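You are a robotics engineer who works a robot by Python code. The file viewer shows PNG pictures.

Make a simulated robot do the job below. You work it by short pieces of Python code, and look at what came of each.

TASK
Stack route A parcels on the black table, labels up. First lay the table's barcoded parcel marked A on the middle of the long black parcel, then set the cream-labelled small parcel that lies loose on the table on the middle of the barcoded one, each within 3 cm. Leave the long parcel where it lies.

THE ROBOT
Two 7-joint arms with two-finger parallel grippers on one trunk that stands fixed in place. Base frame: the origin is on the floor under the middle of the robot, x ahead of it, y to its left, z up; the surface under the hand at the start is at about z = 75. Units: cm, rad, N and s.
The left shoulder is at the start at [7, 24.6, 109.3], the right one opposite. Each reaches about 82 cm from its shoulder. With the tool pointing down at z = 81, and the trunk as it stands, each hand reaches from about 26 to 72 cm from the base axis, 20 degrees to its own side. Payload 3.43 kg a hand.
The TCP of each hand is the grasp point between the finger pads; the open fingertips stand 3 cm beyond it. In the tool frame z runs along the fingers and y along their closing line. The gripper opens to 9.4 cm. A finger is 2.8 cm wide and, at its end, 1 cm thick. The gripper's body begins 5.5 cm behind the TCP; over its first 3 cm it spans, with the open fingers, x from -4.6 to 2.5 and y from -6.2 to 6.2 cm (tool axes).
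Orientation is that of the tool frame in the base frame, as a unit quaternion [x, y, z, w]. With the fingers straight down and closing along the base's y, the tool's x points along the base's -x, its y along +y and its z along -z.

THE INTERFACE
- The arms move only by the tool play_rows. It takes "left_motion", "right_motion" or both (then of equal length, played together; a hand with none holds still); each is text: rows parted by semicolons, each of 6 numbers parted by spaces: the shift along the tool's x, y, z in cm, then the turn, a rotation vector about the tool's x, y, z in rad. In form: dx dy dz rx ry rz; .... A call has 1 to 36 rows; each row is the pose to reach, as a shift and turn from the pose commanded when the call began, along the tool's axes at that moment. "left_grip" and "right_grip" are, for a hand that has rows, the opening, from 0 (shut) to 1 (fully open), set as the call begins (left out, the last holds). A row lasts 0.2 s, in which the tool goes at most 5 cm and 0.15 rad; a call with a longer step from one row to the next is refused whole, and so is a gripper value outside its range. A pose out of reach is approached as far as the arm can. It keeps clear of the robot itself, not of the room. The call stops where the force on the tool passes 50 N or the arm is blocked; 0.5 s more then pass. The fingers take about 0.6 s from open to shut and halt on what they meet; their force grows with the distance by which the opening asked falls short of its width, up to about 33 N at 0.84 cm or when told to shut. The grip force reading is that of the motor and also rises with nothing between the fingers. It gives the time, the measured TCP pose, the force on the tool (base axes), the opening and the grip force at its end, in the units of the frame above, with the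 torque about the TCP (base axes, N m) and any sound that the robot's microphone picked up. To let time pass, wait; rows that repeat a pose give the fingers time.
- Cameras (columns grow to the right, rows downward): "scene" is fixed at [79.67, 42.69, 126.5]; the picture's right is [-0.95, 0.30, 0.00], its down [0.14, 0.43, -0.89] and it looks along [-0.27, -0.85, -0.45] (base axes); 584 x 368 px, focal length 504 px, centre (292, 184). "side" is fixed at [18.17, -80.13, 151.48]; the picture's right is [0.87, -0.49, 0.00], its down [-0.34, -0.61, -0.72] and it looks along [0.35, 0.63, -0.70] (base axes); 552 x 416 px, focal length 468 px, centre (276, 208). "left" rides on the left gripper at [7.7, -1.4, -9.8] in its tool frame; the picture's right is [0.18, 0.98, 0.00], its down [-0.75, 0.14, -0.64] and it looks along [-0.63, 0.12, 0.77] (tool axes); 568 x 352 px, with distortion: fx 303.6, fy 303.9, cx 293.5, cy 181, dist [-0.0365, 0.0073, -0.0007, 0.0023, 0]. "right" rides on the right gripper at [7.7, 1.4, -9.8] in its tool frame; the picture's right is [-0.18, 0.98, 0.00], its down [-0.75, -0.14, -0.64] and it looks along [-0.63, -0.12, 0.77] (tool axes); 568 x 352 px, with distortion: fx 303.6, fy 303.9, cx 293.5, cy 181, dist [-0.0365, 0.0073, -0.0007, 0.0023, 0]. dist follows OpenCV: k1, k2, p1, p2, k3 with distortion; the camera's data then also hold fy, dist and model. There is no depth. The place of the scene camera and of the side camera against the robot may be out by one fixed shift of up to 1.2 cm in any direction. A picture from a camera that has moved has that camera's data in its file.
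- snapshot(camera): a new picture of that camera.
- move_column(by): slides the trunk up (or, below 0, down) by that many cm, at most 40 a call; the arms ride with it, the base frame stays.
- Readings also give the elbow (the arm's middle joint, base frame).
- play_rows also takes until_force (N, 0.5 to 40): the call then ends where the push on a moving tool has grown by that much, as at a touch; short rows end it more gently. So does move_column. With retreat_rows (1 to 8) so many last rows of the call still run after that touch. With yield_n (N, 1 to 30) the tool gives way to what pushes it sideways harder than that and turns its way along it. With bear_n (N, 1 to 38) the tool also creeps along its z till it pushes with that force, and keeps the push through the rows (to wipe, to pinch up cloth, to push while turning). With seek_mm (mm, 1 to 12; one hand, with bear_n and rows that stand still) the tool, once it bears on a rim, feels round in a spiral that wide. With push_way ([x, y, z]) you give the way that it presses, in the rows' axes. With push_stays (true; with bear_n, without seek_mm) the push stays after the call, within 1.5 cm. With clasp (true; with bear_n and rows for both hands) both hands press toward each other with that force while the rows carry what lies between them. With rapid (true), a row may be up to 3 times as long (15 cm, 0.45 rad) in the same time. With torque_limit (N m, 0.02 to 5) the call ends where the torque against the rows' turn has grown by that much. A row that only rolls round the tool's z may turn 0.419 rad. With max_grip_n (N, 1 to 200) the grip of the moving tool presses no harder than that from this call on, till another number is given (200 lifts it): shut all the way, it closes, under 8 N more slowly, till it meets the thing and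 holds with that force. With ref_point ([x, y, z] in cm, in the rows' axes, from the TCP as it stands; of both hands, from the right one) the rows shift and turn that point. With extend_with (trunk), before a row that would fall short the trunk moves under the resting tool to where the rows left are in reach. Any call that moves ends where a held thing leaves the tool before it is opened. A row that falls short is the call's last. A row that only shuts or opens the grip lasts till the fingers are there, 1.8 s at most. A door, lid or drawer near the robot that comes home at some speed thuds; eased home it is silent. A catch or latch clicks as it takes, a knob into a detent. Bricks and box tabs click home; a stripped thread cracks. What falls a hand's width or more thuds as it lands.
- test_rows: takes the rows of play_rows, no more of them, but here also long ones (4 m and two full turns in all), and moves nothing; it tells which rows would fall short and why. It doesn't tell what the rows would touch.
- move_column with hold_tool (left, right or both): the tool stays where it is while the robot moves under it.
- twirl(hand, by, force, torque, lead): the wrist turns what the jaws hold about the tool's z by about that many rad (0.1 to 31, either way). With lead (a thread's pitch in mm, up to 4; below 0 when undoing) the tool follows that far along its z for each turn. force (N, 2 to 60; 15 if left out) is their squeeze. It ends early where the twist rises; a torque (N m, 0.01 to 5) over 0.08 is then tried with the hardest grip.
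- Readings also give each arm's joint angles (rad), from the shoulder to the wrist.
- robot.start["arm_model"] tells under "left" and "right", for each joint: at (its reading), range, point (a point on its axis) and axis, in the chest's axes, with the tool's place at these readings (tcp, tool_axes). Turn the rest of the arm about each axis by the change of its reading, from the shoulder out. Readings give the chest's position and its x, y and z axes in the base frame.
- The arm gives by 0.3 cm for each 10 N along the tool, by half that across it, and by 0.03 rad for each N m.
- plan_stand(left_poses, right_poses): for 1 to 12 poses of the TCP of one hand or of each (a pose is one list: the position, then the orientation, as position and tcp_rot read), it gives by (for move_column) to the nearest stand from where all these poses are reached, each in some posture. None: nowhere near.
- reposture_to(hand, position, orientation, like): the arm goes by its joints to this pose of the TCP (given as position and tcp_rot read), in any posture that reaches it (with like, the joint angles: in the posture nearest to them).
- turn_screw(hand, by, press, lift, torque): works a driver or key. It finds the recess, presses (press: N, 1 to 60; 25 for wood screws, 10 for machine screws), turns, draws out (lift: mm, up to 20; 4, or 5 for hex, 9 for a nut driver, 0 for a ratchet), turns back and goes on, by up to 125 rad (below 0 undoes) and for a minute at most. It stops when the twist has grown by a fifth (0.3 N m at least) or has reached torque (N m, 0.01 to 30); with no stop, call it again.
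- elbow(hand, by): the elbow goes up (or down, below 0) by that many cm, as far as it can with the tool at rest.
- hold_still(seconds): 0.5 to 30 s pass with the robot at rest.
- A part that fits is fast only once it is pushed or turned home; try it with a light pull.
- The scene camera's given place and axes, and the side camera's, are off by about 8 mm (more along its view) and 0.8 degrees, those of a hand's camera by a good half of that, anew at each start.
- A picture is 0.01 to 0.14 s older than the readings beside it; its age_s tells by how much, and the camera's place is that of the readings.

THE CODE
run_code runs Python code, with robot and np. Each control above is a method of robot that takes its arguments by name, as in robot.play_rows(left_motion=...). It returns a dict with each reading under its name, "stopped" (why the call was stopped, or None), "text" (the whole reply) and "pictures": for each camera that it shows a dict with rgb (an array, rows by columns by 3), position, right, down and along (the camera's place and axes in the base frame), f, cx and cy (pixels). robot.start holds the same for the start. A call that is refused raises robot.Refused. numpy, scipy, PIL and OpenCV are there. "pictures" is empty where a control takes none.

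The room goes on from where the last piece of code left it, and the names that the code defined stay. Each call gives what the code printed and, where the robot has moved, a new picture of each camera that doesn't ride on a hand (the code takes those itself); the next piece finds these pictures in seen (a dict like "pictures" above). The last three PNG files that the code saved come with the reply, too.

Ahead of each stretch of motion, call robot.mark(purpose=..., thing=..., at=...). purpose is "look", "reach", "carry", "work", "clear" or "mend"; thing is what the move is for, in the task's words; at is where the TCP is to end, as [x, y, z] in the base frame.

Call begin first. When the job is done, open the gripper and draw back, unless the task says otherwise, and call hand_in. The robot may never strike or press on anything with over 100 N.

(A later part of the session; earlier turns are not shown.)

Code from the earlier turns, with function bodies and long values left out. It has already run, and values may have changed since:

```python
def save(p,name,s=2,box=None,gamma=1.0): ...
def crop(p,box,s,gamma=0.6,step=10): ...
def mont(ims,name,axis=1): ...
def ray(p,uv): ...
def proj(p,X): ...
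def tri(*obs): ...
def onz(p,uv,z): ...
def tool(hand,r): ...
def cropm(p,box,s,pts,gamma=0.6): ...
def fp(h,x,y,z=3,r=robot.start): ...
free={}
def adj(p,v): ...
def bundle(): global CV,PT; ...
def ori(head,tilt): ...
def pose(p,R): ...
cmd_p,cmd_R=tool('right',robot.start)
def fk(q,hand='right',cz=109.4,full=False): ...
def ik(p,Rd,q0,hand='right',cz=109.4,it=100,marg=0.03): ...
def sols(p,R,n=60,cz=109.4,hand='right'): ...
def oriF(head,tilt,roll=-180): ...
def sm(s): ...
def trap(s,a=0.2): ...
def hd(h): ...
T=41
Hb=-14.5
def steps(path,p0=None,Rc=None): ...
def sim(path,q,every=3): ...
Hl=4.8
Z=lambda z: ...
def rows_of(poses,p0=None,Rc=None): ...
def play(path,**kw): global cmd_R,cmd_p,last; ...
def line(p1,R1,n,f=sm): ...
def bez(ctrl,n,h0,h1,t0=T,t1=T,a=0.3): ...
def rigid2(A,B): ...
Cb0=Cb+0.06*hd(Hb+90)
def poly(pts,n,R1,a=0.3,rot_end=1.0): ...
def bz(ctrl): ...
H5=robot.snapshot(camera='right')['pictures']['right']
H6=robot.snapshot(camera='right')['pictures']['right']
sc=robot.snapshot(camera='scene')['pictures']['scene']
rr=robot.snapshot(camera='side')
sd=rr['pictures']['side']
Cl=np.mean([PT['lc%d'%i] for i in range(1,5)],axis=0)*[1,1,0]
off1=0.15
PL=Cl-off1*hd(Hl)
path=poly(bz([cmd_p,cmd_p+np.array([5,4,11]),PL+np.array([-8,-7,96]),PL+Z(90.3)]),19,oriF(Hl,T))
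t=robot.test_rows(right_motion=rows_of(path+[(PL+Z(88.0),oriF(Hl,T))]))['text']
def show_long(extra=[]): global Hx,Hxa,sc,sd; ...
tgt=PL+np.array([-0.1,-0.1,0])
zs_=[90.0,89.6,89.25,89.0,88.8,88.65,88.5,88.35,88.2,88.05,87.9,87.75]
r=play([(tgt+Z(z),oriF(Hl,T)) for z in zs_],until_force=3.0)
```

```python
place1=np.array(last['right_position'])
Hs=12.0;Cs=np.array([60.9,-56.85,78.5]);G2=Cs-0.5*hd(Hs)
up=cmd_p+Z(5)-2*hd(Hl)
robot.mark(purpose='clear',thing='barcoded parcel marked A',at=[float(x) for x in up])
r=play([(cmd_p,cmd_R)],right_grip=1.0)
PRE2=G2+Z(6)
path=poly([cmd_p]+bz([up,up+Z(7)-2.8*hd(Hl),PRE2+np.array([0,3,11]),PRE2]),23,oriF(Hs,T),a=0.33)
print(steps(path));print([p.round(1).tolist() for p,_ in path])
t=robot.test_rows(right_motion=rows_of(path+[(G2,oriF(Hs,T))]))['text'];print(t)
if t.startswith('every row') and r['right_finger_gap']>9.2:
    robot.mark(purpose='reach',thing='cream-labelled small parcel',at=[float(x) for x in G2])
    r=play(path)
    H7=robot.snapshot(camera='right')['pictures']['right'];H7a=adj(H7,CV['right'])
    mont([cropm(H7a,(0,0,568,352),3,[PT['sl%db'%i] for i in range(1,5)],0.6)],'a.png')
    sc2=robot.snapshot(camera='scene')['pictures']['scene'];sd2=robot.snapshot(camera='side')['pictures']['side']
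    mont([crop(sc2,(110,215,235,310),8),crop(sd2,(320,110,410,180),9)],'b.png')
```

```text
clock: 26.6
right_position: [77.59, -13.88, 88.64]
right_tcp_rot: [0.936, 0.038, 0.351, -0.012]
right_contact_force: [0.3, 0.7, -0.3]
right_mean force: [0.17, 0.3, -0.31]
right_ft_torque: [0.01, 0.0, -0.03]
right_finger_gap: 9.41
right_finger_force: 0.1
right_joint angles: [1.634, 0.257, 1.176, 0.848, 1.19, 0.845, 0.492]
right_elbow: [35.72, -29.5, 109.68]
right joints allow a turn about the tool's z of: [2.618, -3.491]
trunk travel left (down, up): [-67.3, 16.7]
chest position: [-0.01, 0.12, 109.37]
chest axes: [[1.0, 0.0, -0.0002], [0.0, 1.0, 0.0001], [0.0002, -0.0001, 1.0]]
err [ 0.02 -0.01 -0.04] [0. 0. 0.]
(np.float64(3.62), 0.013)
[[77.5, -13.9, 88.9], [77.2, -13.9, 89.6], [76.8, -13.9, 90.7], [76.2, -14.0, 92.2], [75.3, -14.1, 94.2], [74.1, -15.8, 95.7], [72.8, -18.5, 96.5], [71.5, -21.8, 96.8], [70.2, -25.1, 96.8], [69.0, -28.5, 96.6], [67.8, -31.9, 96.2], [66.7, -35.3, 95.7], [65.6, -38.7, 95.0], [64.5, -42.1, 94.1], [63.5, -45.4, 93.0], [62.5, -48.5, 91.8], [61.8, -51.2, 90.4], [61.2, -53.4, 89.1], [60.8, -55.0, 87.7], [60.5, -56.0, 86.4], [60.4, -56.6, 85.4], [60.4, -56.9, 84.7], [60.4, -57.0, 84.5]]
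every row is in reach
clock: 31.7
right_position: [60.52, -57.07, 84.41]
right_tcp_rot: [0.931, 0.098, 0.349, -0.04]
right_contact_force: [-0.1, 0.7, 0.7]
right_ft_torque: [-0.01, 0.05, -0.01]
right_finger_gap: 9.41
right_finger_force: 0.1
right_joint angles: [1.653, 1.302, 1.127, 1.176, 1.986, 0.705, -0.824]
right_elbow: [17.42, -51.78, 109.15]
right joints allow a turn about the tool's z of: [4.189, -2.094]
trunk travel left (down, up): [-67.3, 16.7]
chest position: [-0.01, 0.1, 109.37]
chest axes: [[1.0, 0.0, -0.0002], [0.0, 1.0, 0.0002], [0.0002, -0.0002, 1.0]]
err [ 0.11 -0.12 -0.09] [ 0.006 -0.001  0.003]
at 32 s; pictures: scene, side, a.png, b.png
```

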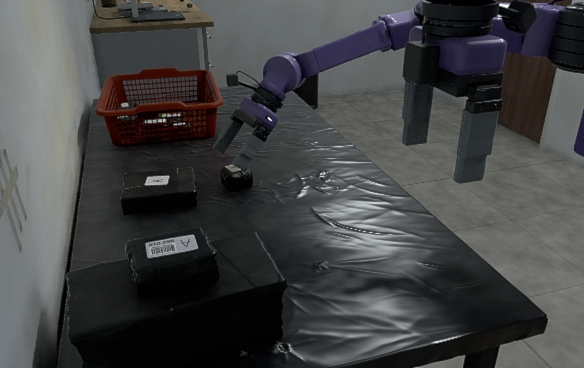

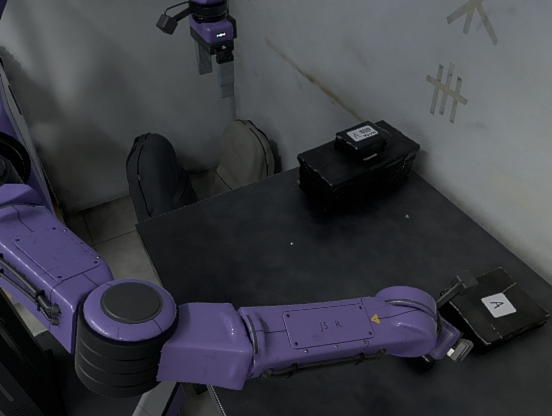

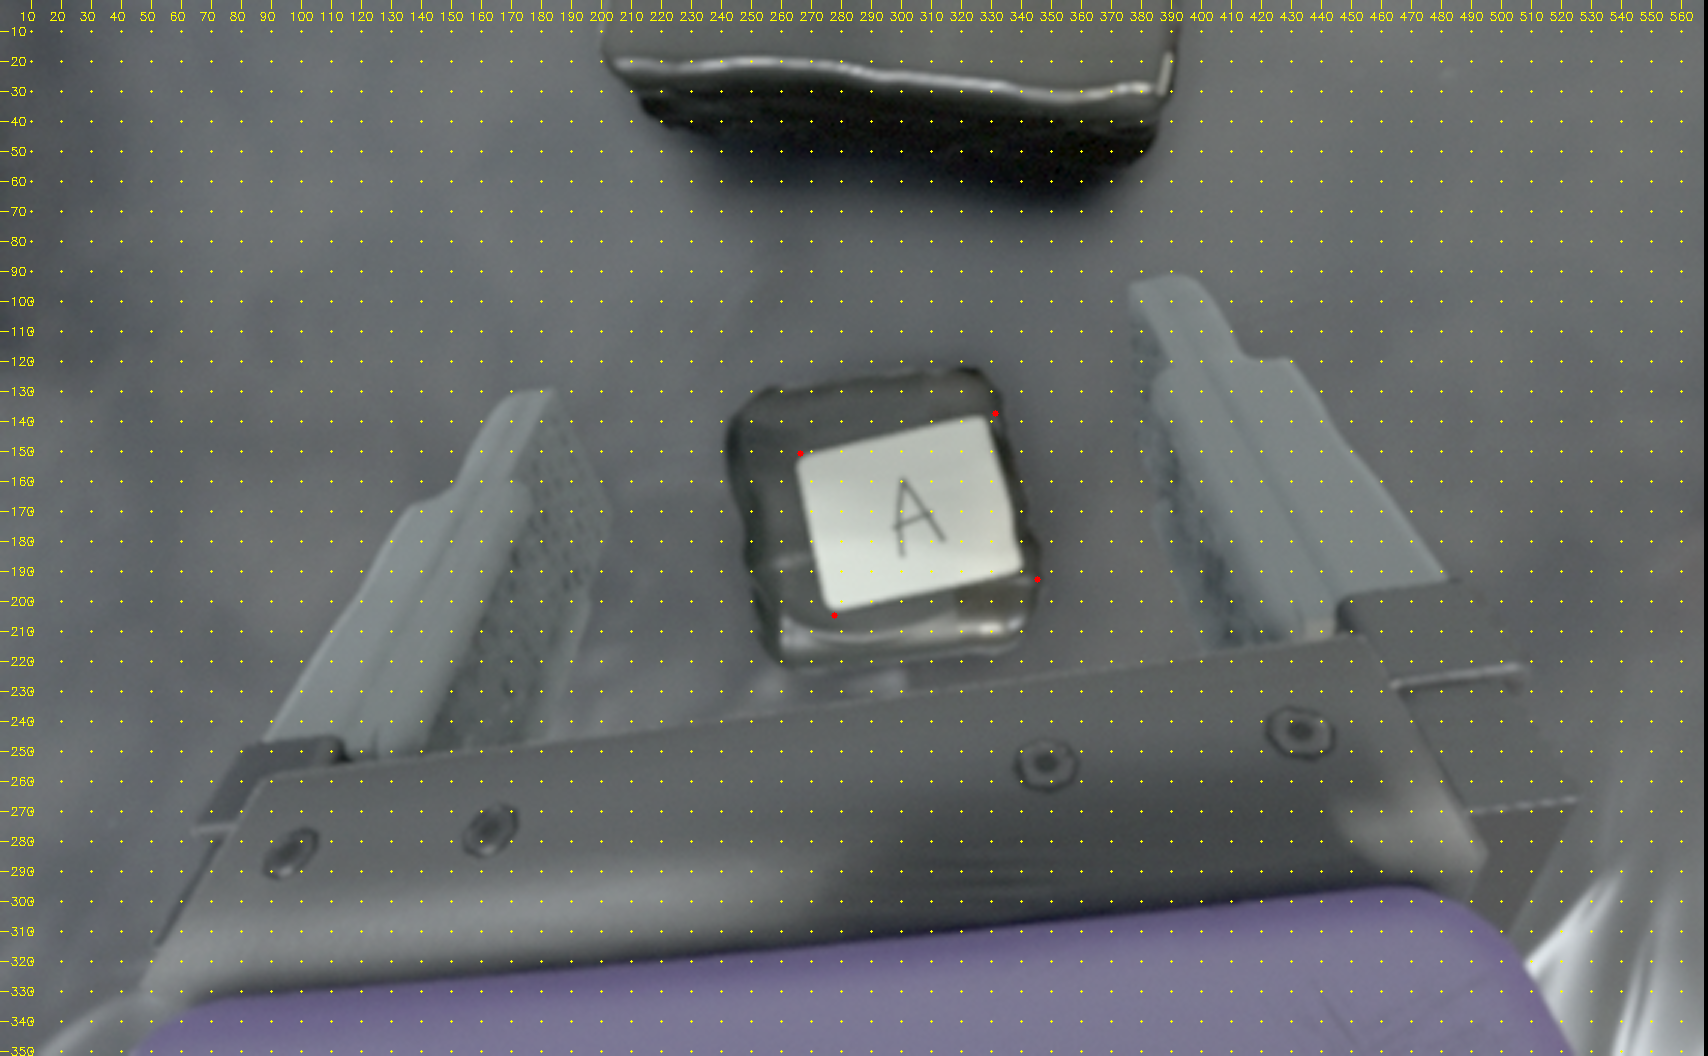

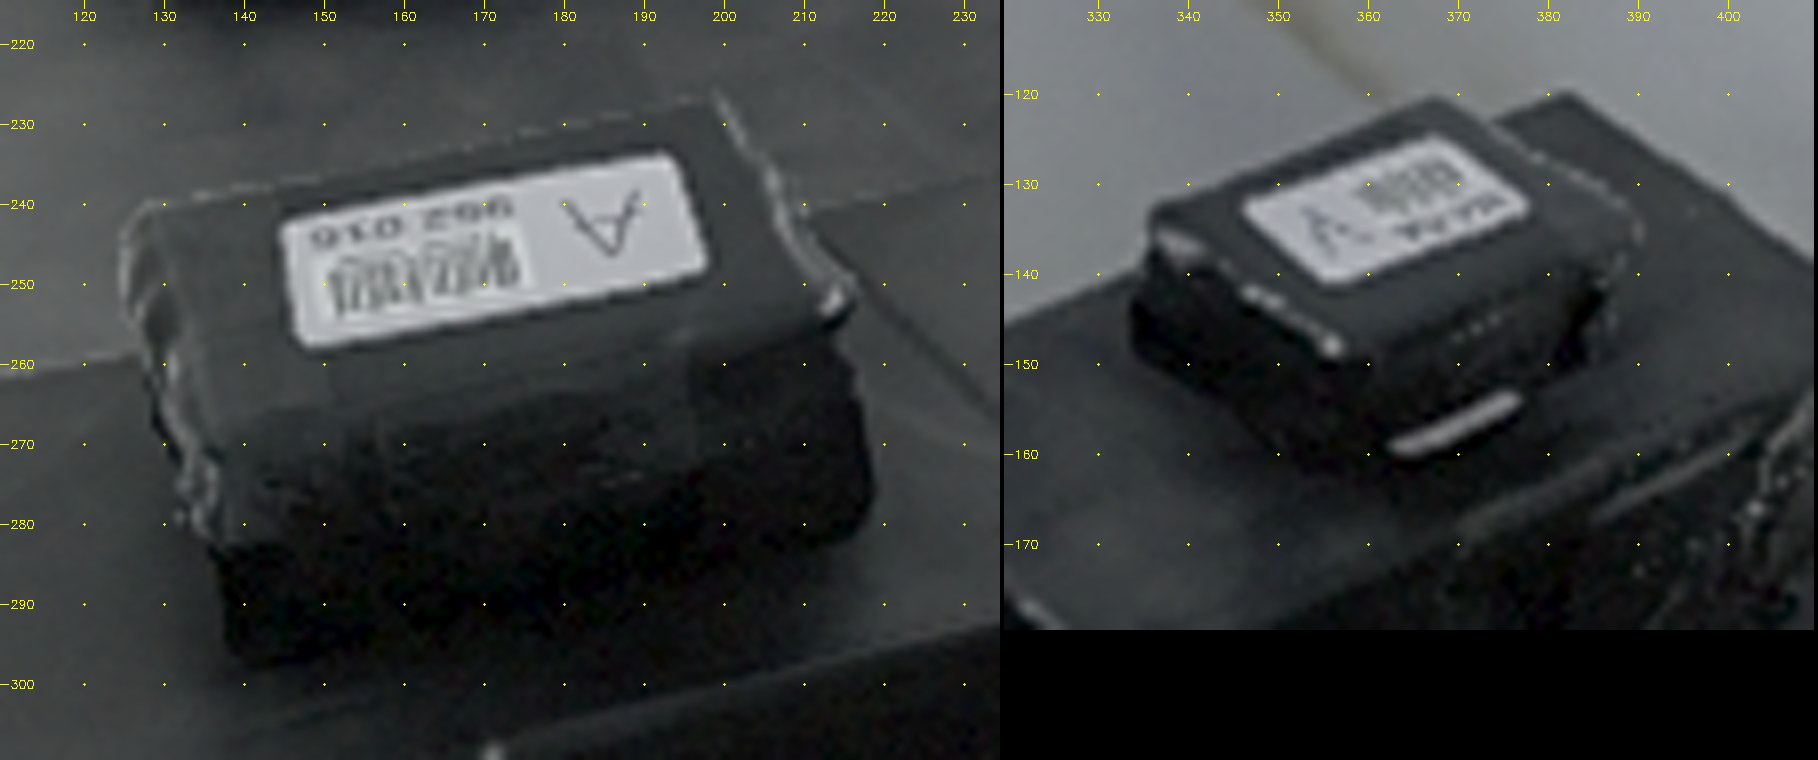

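```python
for k,uv in zip(['sl1b','sl2b','sl3b','sl4b'],[(264.5,152.5),(275.5,204),(341,190),(328,137.3)]): free[k].append(('right',H7,uv,1.2))
for k,a,b in [('n1',(198.6,248.7),(345,132.3)),('n2',(193.3,233),(355.7,141.5)),('n3',(144,242),(379,133)),('n4',(147,258.7),(367.7,124))]:
    free[k]=[('scene',sc2,a,0.6),('side',sd2,b,0.6)]
bundle()
th3,F3=rigid2([PT['bl%d'%i] for i in range(1,5)],[PT['n%d'%i] for i in range(1,5)])
print('barcoded now',Hb+th3,F3(Cb0),'long',np.mean([PT['lc%d'%i] for i in range(1,5)],axis=0))
H7a=adj(H7,CV['right'])
for nm,pp in [('left',[(241,145),(243,160),(247,180),(251,200),(255,213)]),('right',[(333,137),(338,155),(345,178),(346,195)]),('far',[(258,128),(290,125),(320,122)]),('near',[(265,222),(300,219),(332,217)])]:
    d=np.array([onz(H7a,uv,77.8) for uv in pp])-Cs; print(nm,np.c_[d@hd(Hs),d@hd(Hs+90)].round(2).tolist())
```

```text
rms 0.4774297716195368 max 1.7380316289916053 18
scene [ 0.433  1.009  1.196  0.001 -0.003  0.004]
side [-0.049  0.906  0.891  0.     0.005 -0.004]
left [ 0.111 -0.028  0.346  0.003  0.004  0.003]
right [ 0.521  0.071 -0.641  0.     0.005  0.007]
bl1 [ 31.42 -44.84  79.53] [0.08 0.1  0.17]
bl2 [ 30.38 -48.45  79.45] [0.08 0.08 0.16]
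bl3 [ 36.45 -50.21  79.52] [0.07 0.07 0.15]
bl4 [ 37.46 -46.66  79.54] [0.07 0.07 0.16]
sl1b [ 61.99 -55.05  79.33] [0.09 0.07 0.14]
sl2b [ 58.88 -55.93  79.3 ] [0.08 0.07 0.14]
sl3b [ 59.93 -59.81  79.21] [0.1  0.1  0.17]
sl4b [ 63.04 -58.82  79.2 ] [0.08 0.08 0.17]
ll1 [ 79.8  -17.46  85.19] [0.15 0.18 0.17]
ll2 [ 75.74 -17.96  85.23] [0.15 0.17 0.16]
ll3 [ 75.33 -13.69  85.12] [0.14 0.14 0.15]
ll4 [ 79.41 -13.17  85.14] [0.16 0.18 0.17]
lc1 [ 64.9  -21.27  84.87] [0.23 0.33 0.26]
lc2 [64.11 -8.48 84.68] [0.22 0.32 0.27]
lc3 [90.22 -6.22 84.61] [0.24 0.34 0.31]
lc4 [ 91.32 -19.    84.75] [0.25 0.35 0.3 ]
dimple [ 53.94 -23.48  74.82] [0.24 0.25 0.32]
dimple2 [65.12 -6.87 75.24] [0.3  0.39 0.49]
m1 [ 43.33 -36.99  79.57] [0.11 0.13 0.14]
m2 [ 42.5  -40.74  79.39] [0.11 0.12 0.14]
m3 [ 48.8  -42.12  79.46] [0.08 0.08 0.14]
m4 [ 49.61 -38.32  79.51] [0.11 0.13 0.14]
n1 [ 74.36 -11.93  89.61] [0.14 0.17 0.15]
n2 [ 74.47 -15.88  89.59] [0.15 0.18 0.15]
n3 [ 80.84 -15.74  89.56] [0.15 0.17 0.16]
n4 [ 80.69 -11.73  89.61] [0.16 0.18 0.16]
barcoded now 3.434323664783175 [ 77.87864024 -13.93845743] long [ 77.63823183 -13.74090993  84.72939555]
left [[2.33, 3.34], [1.33, 3.35], [0.0, 3.27], [-1.35, 3.19], [-2.21, 3.05]]
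right [[1.86, -2.68], [0.69, -2.81], [-0.82, -3.04], [-1.88, -2.93]]
far [[3.26, 2.05], [3.09, -0.06], [2.96, -2.0]]
near [[-2.89, 2.47], [-2.99, 0.17], [-3.14, -1.87]]
at 32 s; pictures: none, as the robot has not moved
```

```python
Cs2=Cs+0.2*hd(Hs+90);Hs2=15.3
G2=Cs2-0.5*hd(Hs2)+Z(0.08)
path=line(G2,oriF(Hs2,T),7)
t=robot.test_rows(right_motion=rows_of(path))['text'];print(t)
if t.startswith('every row'):
    robot.mark(purpose='reach',thing='cream-labelled small parcel',at=[float(x) for x in G2])
    r=play(path)
    if r['stopped'] is None and np.linalg.norm(r['right_contact_force'])<3:
        r=play([(cmd_p,cmd_R)],right_grip=0.0)
    grasp2=np.array(r['right_position'])
    H8=robot.snapshot(camera='right')['pictures']['right'];H8a=adj(H8,CV['right'])
    mont([cropm(H8a,(0,0,568,352),3,[PT['sl%db'%i] for i in range(1,5)],0.6)],'a.png')
    sc=robot.snapshot(camera='scene')['pictures']['scene']
    mont([crop(sc,(190,100,300,205),7)],'b.png')
```

```text
every row is in reach
clock: 33.6
right_position: [60.51, -56.84, 78.38]
right_tcp_rot: [0.929, 0.126, 0.346, -0.048]
right_contact_force: [0.2, 0.5, 0.3]
right_ft_torque: [-0.04, -0.01, 0.01]
right_finger_gap: 9.41
right_finger_force: 0.1
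right_joint angles: [1.443, 1.216, 1.199, 1.042, 2.239, 0.651, -1.084]
right_elbow: [19.3, -50.87, 106.47]
right joints allow a turn about the tool's z of: [4.363, -1.92]
trunk travel left (down, up): [-67.3, 16.7]
chest position: [-0.02, 0.1, 109.37]
chest axes: [[1.0, 0.0, -0.0001], [0.0, 1.0, 0.0002], [0.0001, -0.0002, 1.0]]
err [ 0.13 -0.05 -0.2 ] [0.001 0.003 0.003]
clock: 34.7
right_position: [60.52, -56.85, 78.37]
right_tcp_rot: [0.929, 0.125, 0.346, -0.047]
right_contact_force: [1.3, 0.2, 0.2]
right_mean force: [-0.16, 0.41, 0.18]
right_ft_torque: [-0.01, -0.02, -0.02]
right_finger_gap: 6.26
right_finger_force: 33.3
right_joint angles: [1.442, 1.215, 1.199, 1.04, 2.241, 0.651, -1.086]
right_elbow: [19.3, -50.87, 106.47]
right joints allow a turn about the tool's z of: [4.363, -1.92]
trunk travel left (down, up): [-67.3, 16.7]
chest position: [-0.02, 0.12, 109.37]
chest axes: [[1.0, 0.0, 0.0], [0.0, 1.0, 0.0001], [0.0, -0.0001, 1.0]]
err [ 0.14 -0.06 -0.21] [0.    0.003 0.001]
at 35 s; pictures: scene, side, a.png, b.png
```

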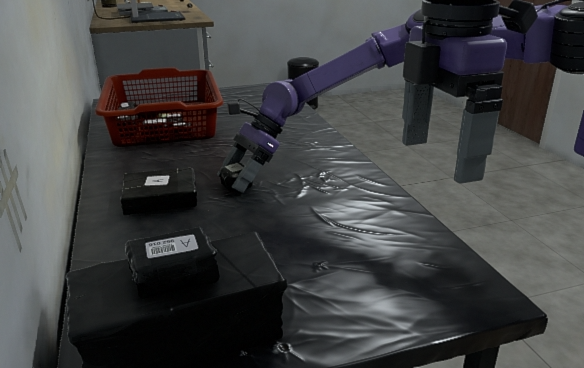

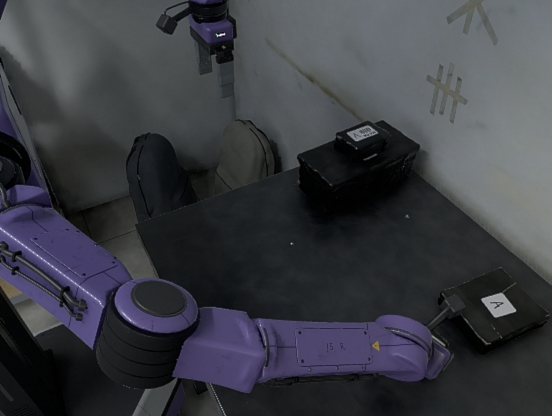

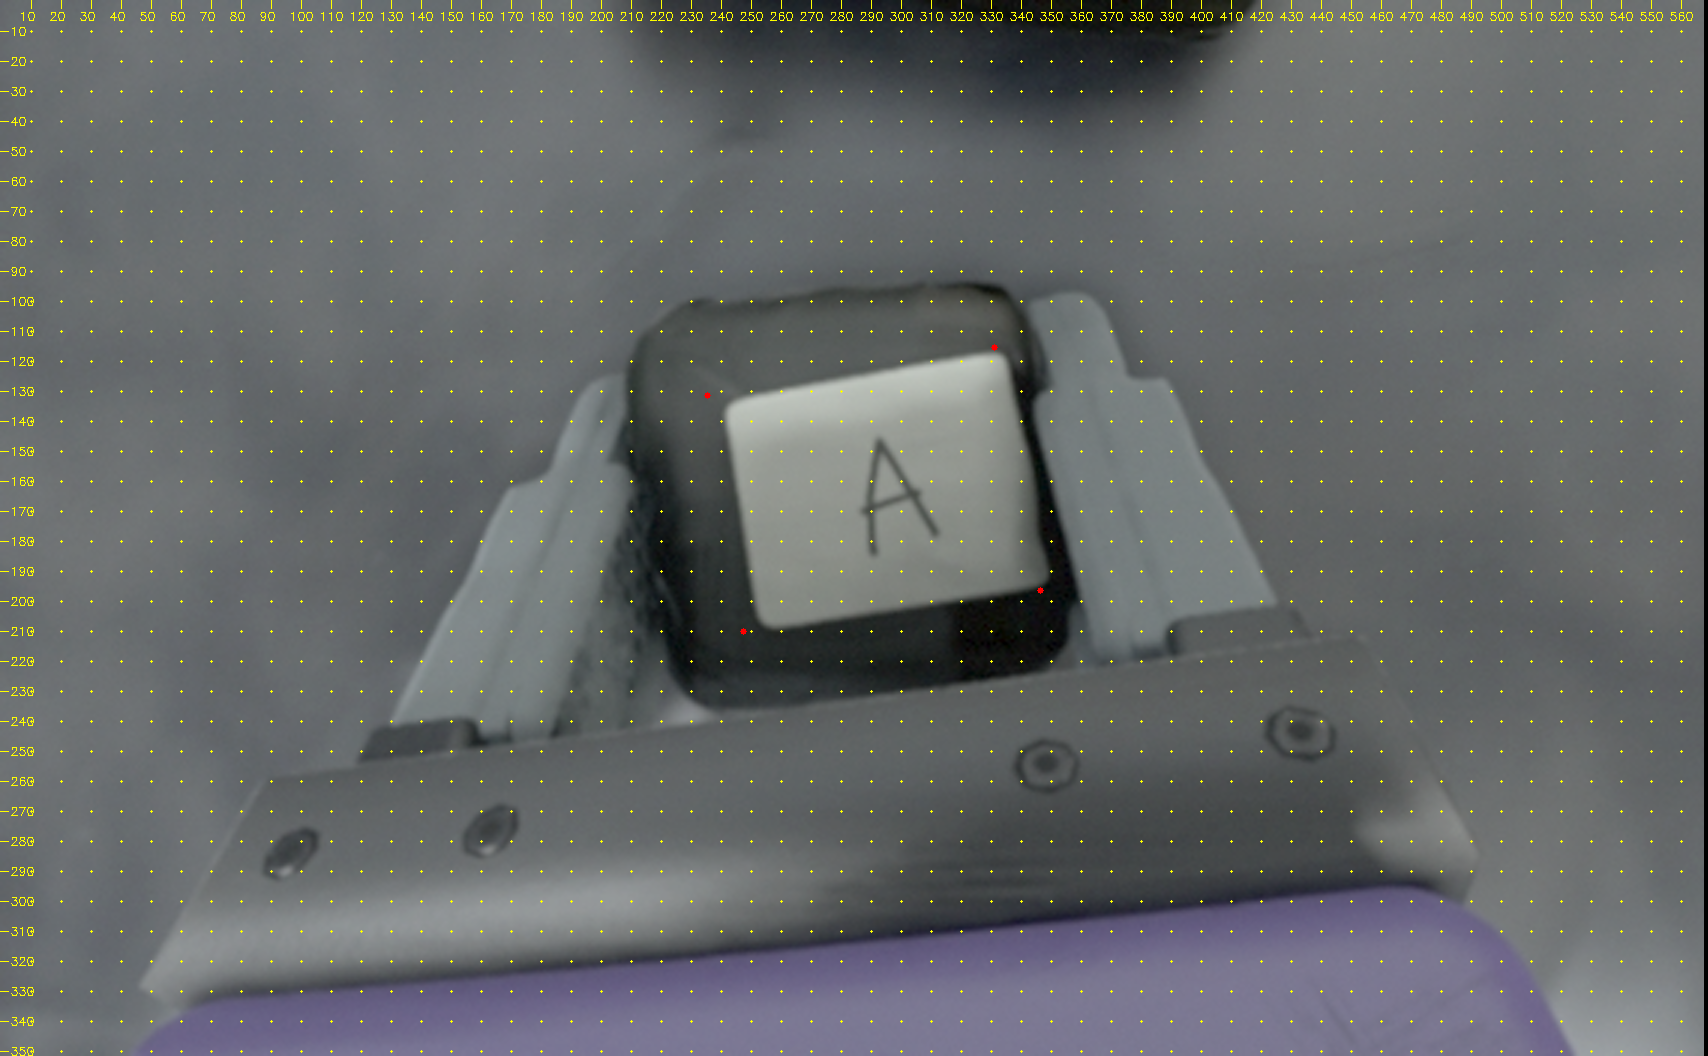

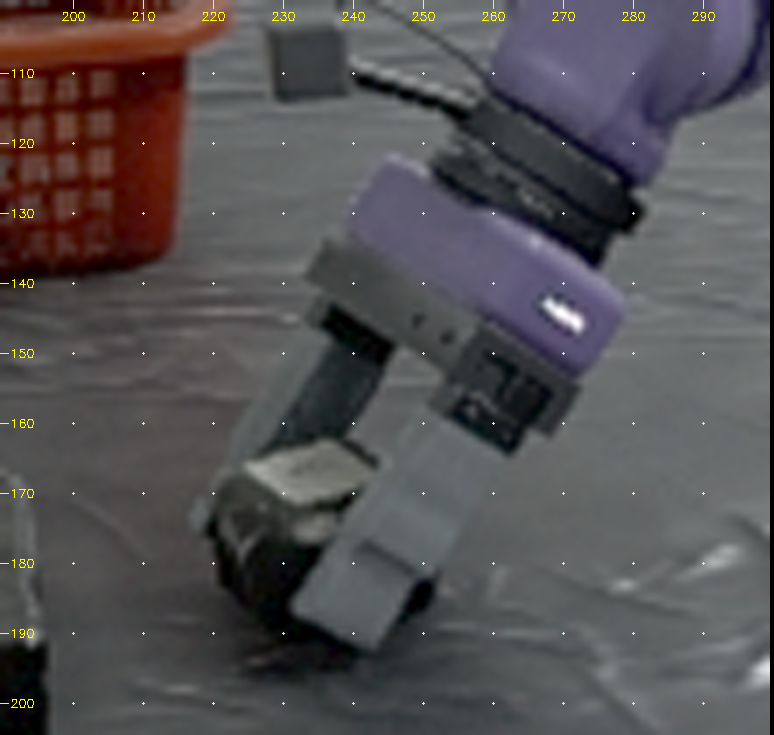

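```python
Cbn=np.array([77.78,-13.88,0]);Hp=4.5
PL2=Cbn-0.4*hd(Hp)
path=poly(bz([cmd_p,cmd_p+np.array([0,1,15]),PL2+np.array([-6,-10,103]),PL2+Z(94.8)]),23,oriF(Hp,T))
print(steps(path));print([p.round(1).tolist() for p,_ in path])
t=robot.test_rows(right_motion=rows_of(path+[(PL2+Z(92.4),oriF(Hp,T))]))['text'];print(t)
if t.startswith('every row'):
    robot.mark(purpose='carry',thing='cream-labelled small parcel',at=[float(x) for x in PL2+Z(93.1)])
    r=play(path)
    show_long([Cbn+Z(89.3)+a*hd(4)+b*hd(94) for a in (-4.9,0,4.9) for b in (-3.75,3.75)])
```

```text
(np.float64(3.4), 0.018)
[[60.4, -56.8, 78.8], [60.4, -56.7, 79.6], [60.5, -56.4, 80.8], [60.6, -55.8, 82.4], [60.9, -54.8, 84.3], [61.5, -53.2, 86.4], [62.2, -51.0, 88.6], [63.1, -48.4, 90.6], [64.1, -45.7, 92.3], [65.1, -42.8, 93.8], [66.2, -39.8, 95.0], [67.4, -36.7, 96.0], [68.6, -33.7, 96.8], [69.8, -30.5, 97.4], [71.1, -27.4, 97.7], [72.4, -24.3, 97.8], [73.7, -21.3, 97.6], [74.8, -18.9, 97.2], [75.7, -17.0, 96.6], [76.4, -15.6, 95.9], [77.0, -14.6, 95.3], [77.3, -14.1, 94.9], [77.4, -13.9, 94.8]]
every row is in reach
clock: 39.9
right_position: [77.42, -13.97, 94.64]
right_tcp_rot: [0.936, 0.039, 0.348, -0.019]
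right_contact_force: [-1.0, 0.0, 0.0]
right_ft_torque: [0.01, 0.02, -0.02]
right_finger_gap: 6.26
right_finger_force: 32.6
right_joint angles: [1.765, 0.279, 1.136, 0.901, 1.3, 0.911, 0.428]
right_elbow: [35.1, -30.12, 113.85]
right joints allow a turn about the tool's z of: [2.618, -3.316]
trunk travel left (down, up): [-67.3, 16.7]
chest position: [-0.01, 0.11, 109.35]
chest axes: [[1.0, 0.0, -0.0002], [0.0, 1.0, 0.0002], [0.0002, -0.0002, 1.0]]
err [ 0.04 -0.06 -0.16] [0.008 0.004 0.008]
at 40 s; pictures: scene, side, a.png, b.png
```

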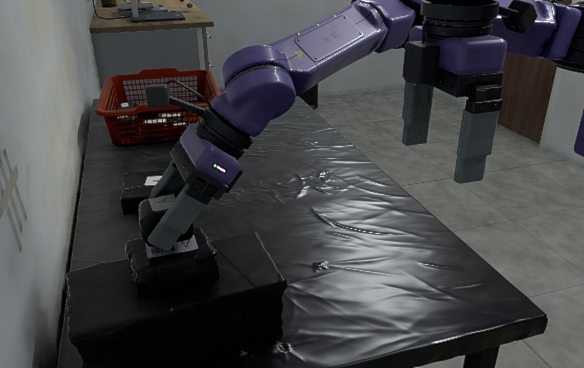

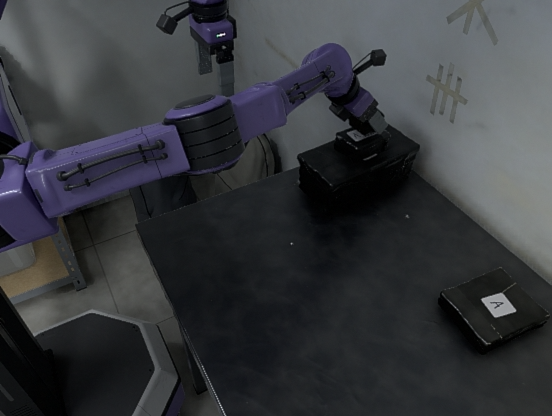

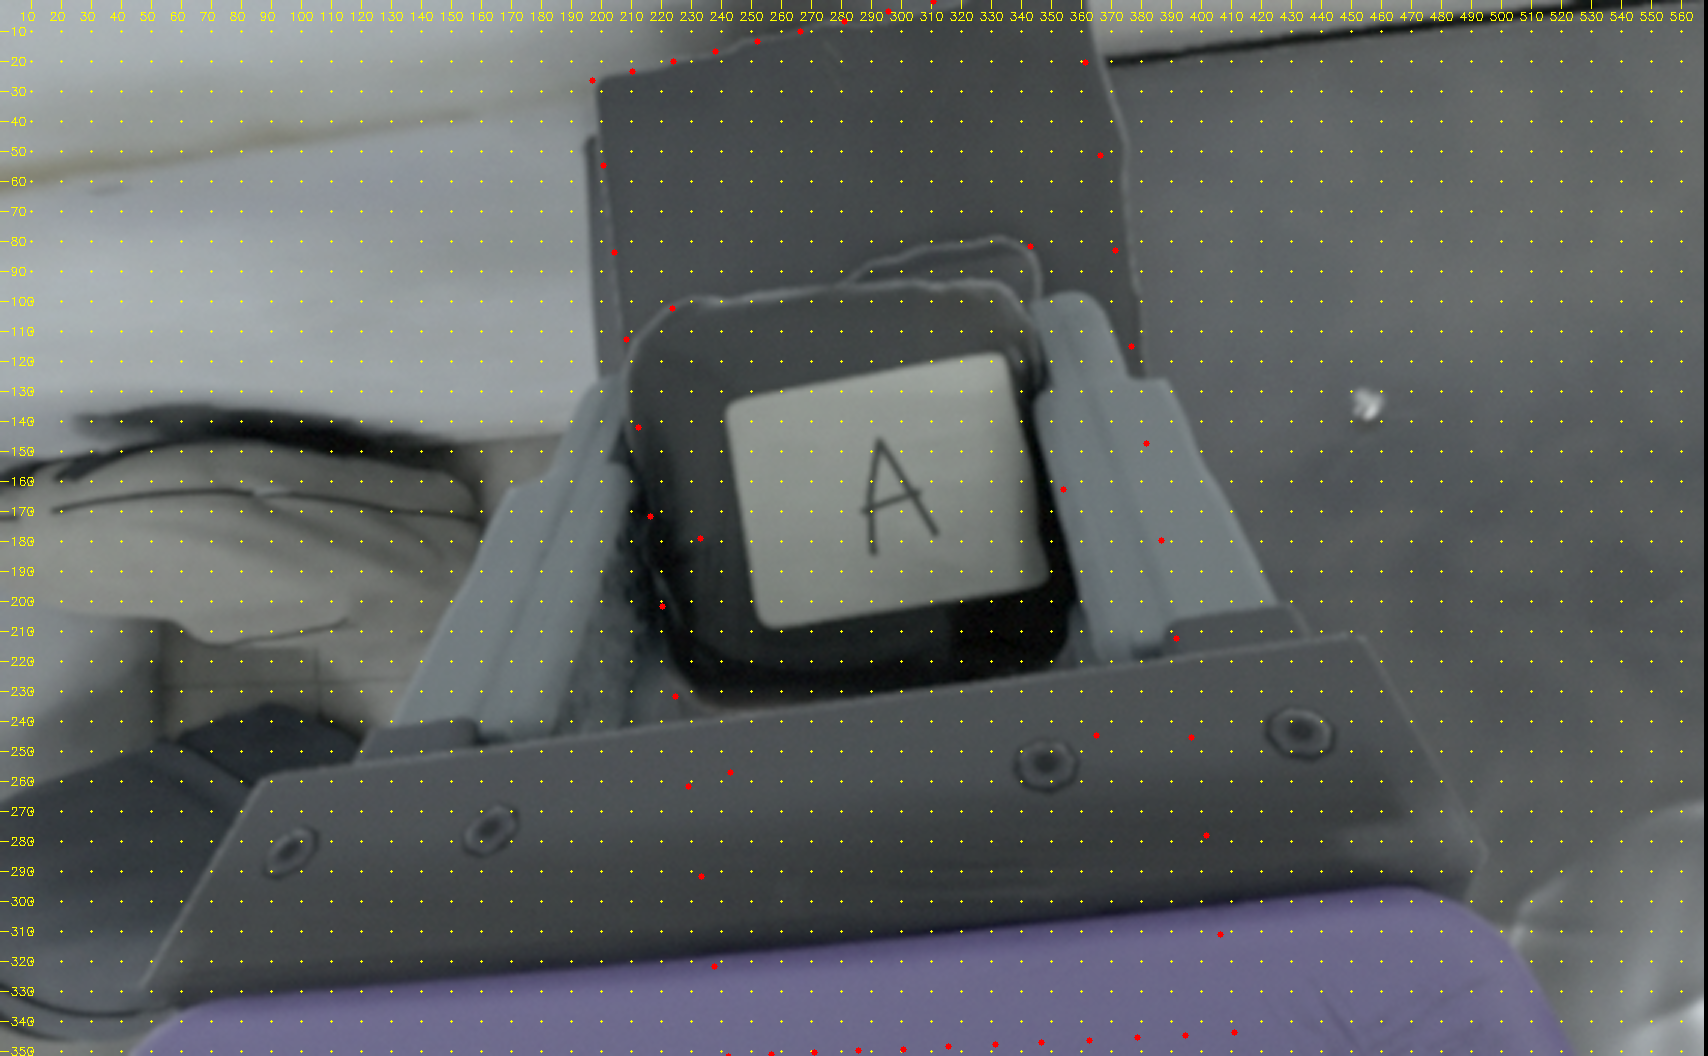

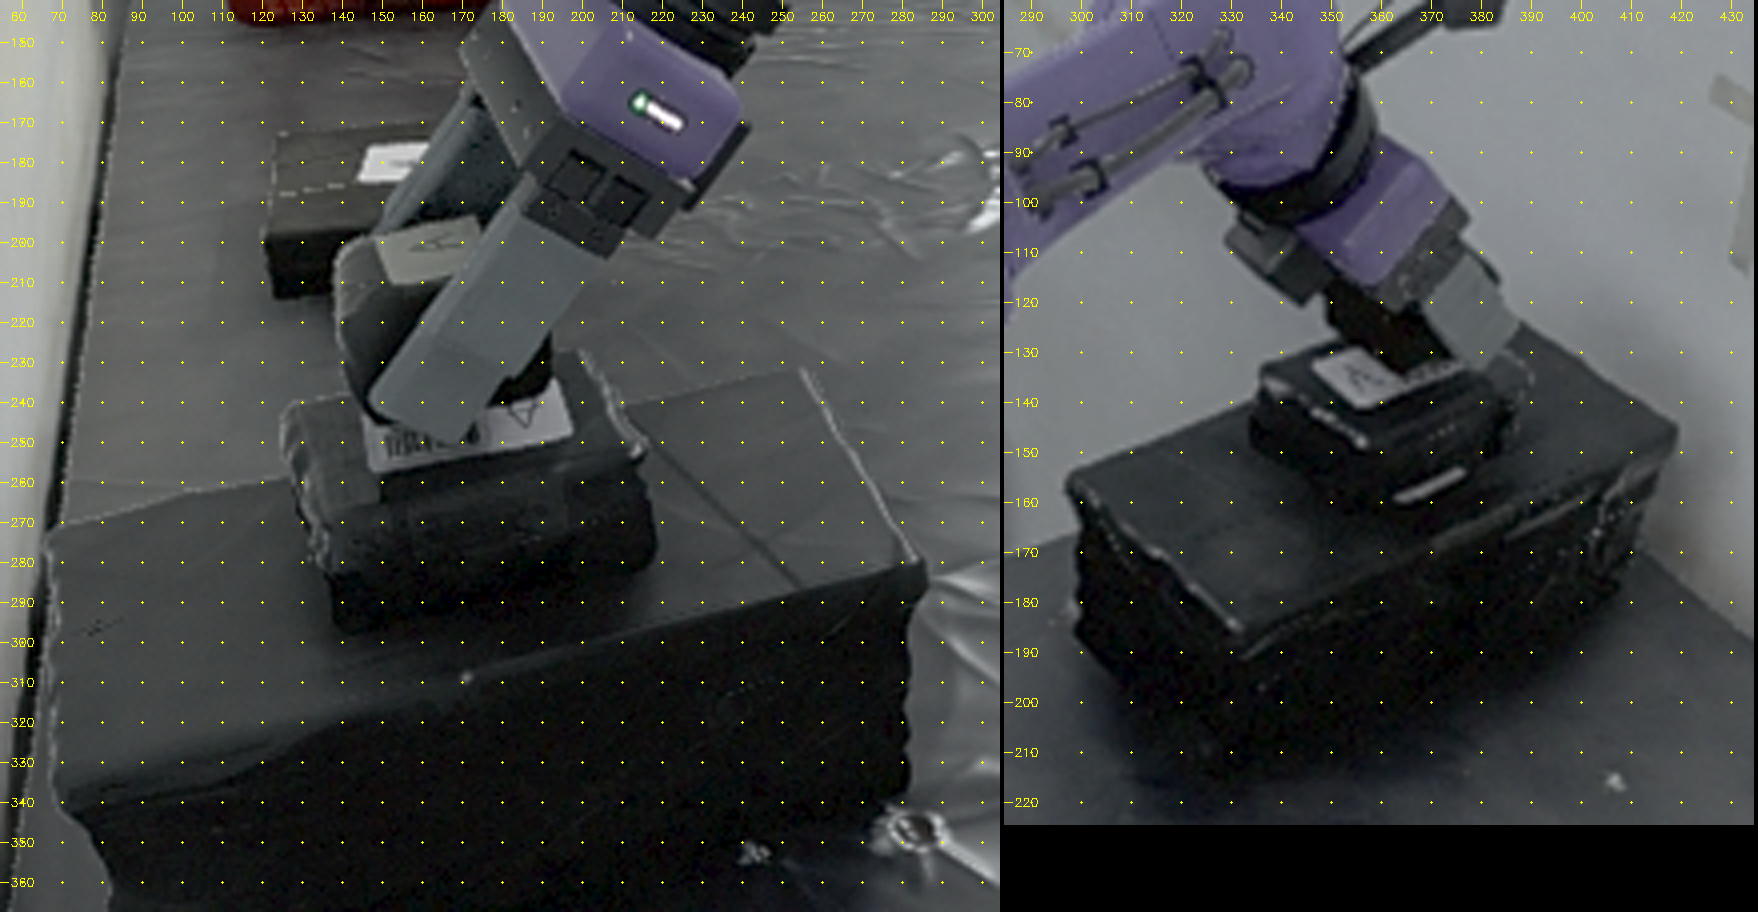

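```python
zs_=[94.5,94.15,93.85,93.6,93.45,93.3,93.15,93.0,92.85,92.7,92.55,92.4]
r=play([(PL2+Z(z),oriF(Hp,T)) for z in zs_],until_force=3.0)
show_long([Cbn+Z(89.3)+a*hd(4)+b*hd(94) for a in (-4.9,0,4.9) for b in (-3.75,3.75)])
```

```text
clock: 42.5
right_position: [77.41, -13.87, 93.12]
right_tcp_rot: [0.936, 0.039, 0.349, -0.018]
right_contact_force: [-0.4, 0.0, 0.5]
right_ft_torque: [-0.07, 0.01, 0.01]
right_finger_gap: 6.26
right_finger_force: 32.8
right_joint angles: [1.742, 0.278, 1.129, 0.901, 1.286, 0.887, 0.452]
right_elbow: [35.57, -29.7, 112.98]
right joints allow a turn about the tool's z of: [2.618, -3.491]
trunk travel left (down, up): [-67.3, 16.7]
chest position: [-0.02, 0.12, 109.35]
chest axes: [[1.0, 0.0, 0.0], [0.0, 1.0, 0.0], [0.0, 0.0, 1.0]]
stopped in row 10 (right hand): the force on the tool changed by as much as was asked; the commanded pose now lies on the row's line, as far along as the tool got
err [0.03 0.04 0.72] [0.006 0.002 0.007]
at 42 s; pictures: scene, side, a.png, b.png
```

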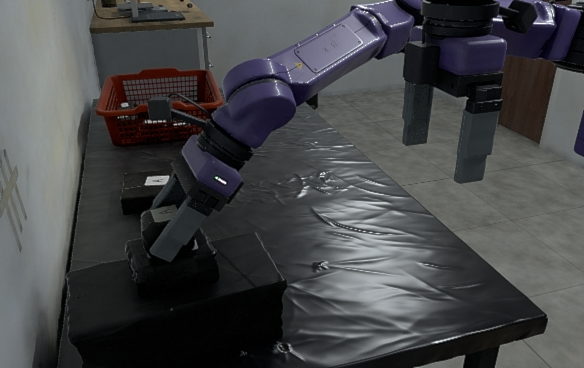

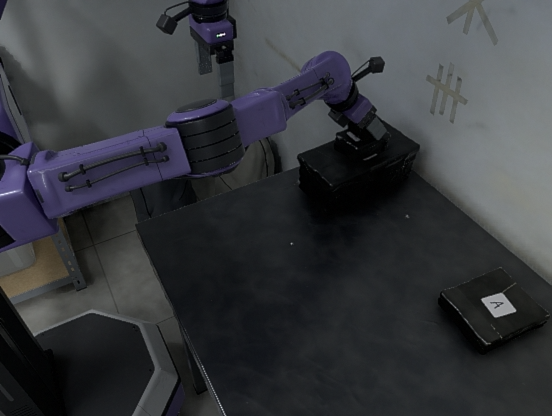

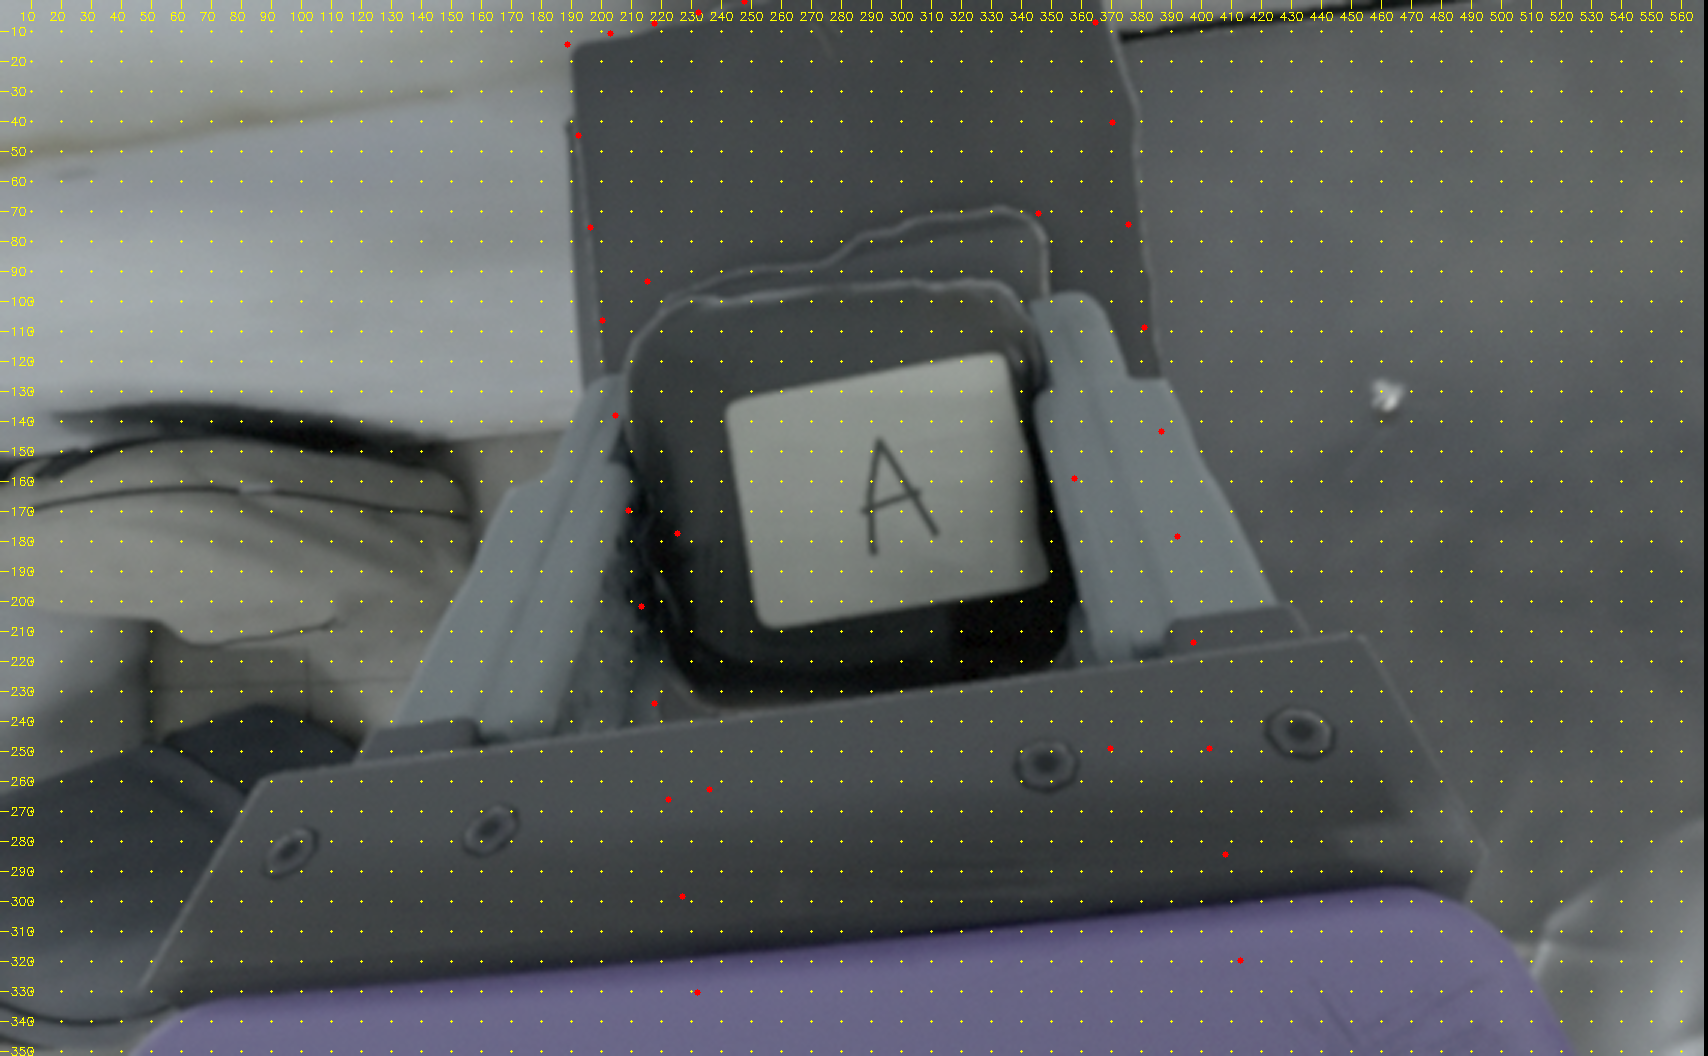

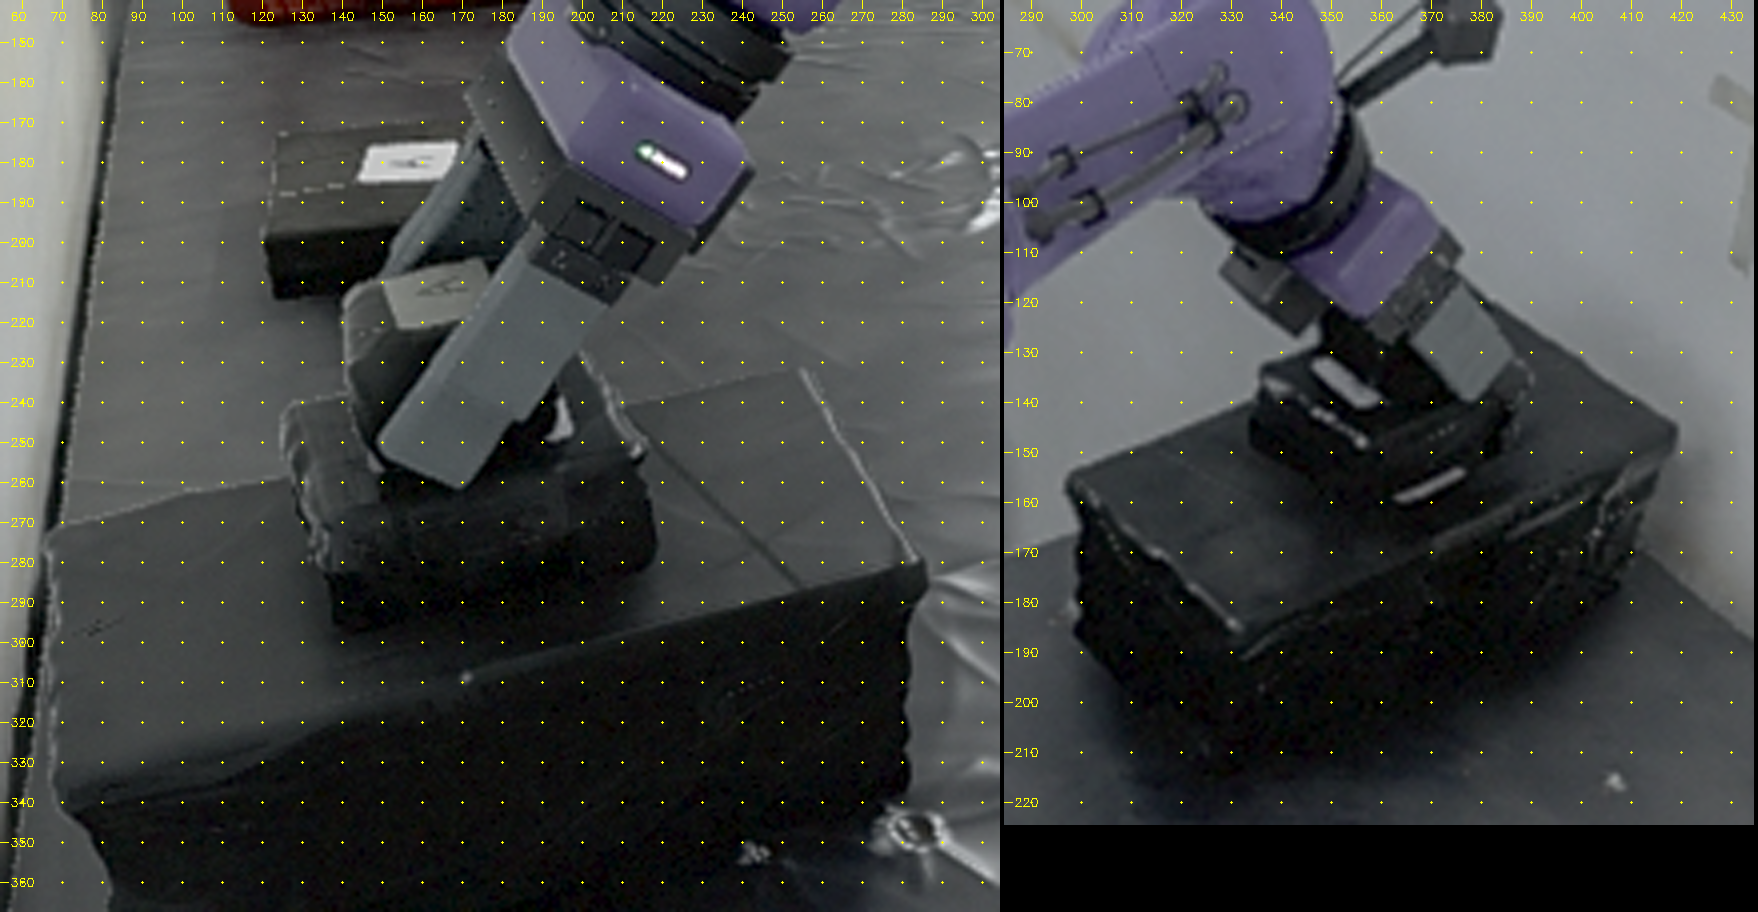

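```python
END=np.array([63,-18.5,105.])
robot.mark(purpose='clear',thing='cream-labelled small parcel',at=[float(x) for x in END])
r=play([(cmd_p,cmd_R)],right_grip=1.0)
up=cmd_p+Z(4.5)-2.8*hd(Hp)
path=poly([cmd_p]+bz([up,up+Z(4.5)-2.8*hd(Hp),END]),11,cmd_R,a=0.45)
print(steps(path));t=robot.test_rows(right_motion=rows_of(path))['text'];print(t)
if t.startswith('every row') and r['right_finger_gap']>9.2:
    r=play(path)
    show_long([Cbn+Z(89.3)+a*hd(4)+b*hd(94) for a in (-4.9,0,4.9) for b in (-3.75,3.75)])
    mont([crop(sc,(110,190,235,310),8),crop(sd,(320,95,410,180),9)],'c.png')
```

```text
clock: 43.0
right_position: [77.43, -13.89, 93.08]
right_tcp_rot: [0.936, 0.039, 0.349, -0.018]
right_contact_force: [-0.3, 0.4, 0.7]
right_mean force: [-0.29, 0.18, 0.07]
right_ft_torque: [-0.01, -0.02, 0.01]
right_finger_gap: 9.32
right_finger_force: 0.2
right_joint angles: [1.742, 0.278, 1.129, 0.901, 1.286, 0.887, 0.45]
right_elbow: [35.57, -29.7, 112.98]
right joints allow a turn about the tool's z of: [2.618, -3.491]
trunk travel left (down, up): [-67.3, 16.7]
chest position: [-0.0, 0.12, 109.35]
chest axes: [[1.0, 0.0, -0.0002], [0.0, 1.0, 0.0001], [0.0002, -0.0001, 1.0]]
err [ 0.02 -0.02 -0.04] [0. 0. 0.]
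(np.float64(3.31), 0.0)
every row is in reach
clock: 45.6
right_position: [62.98, -18.53, 104.82]
right_tcp_rot: [0.936, 0.039, 0.349, -0.019]
right_contact_force: [0.1, -0.3, 0.8]
right_ft_torque: [-0.03, -0.04, -0.01]
right_finger_gap: 9.32
right_finger_force: 0.2
right_joint angles: [2.218, 0.754, 1.045, 1.737, 1.14, 1.134, 0.651]
right_elbow: [26.02, -42.6, 122.1]
right joints allow a turn about the tool's z of: [2.443, -3.665]
trunk travel left (down, up): [-67.3, 16.7]
chest position: [-0.02, 0.11, 109.35]
chest axes: [[1.0, 0.0, -0.0001], [0.0, 1.0, 0.0001], [0.0001, -0.0001, 1.0]]
err [-0.02 -0.03 -0.18] [0.002 0.    0.001]
at 46 s; pictures: scene, side, a.png, b.png, c.png
```

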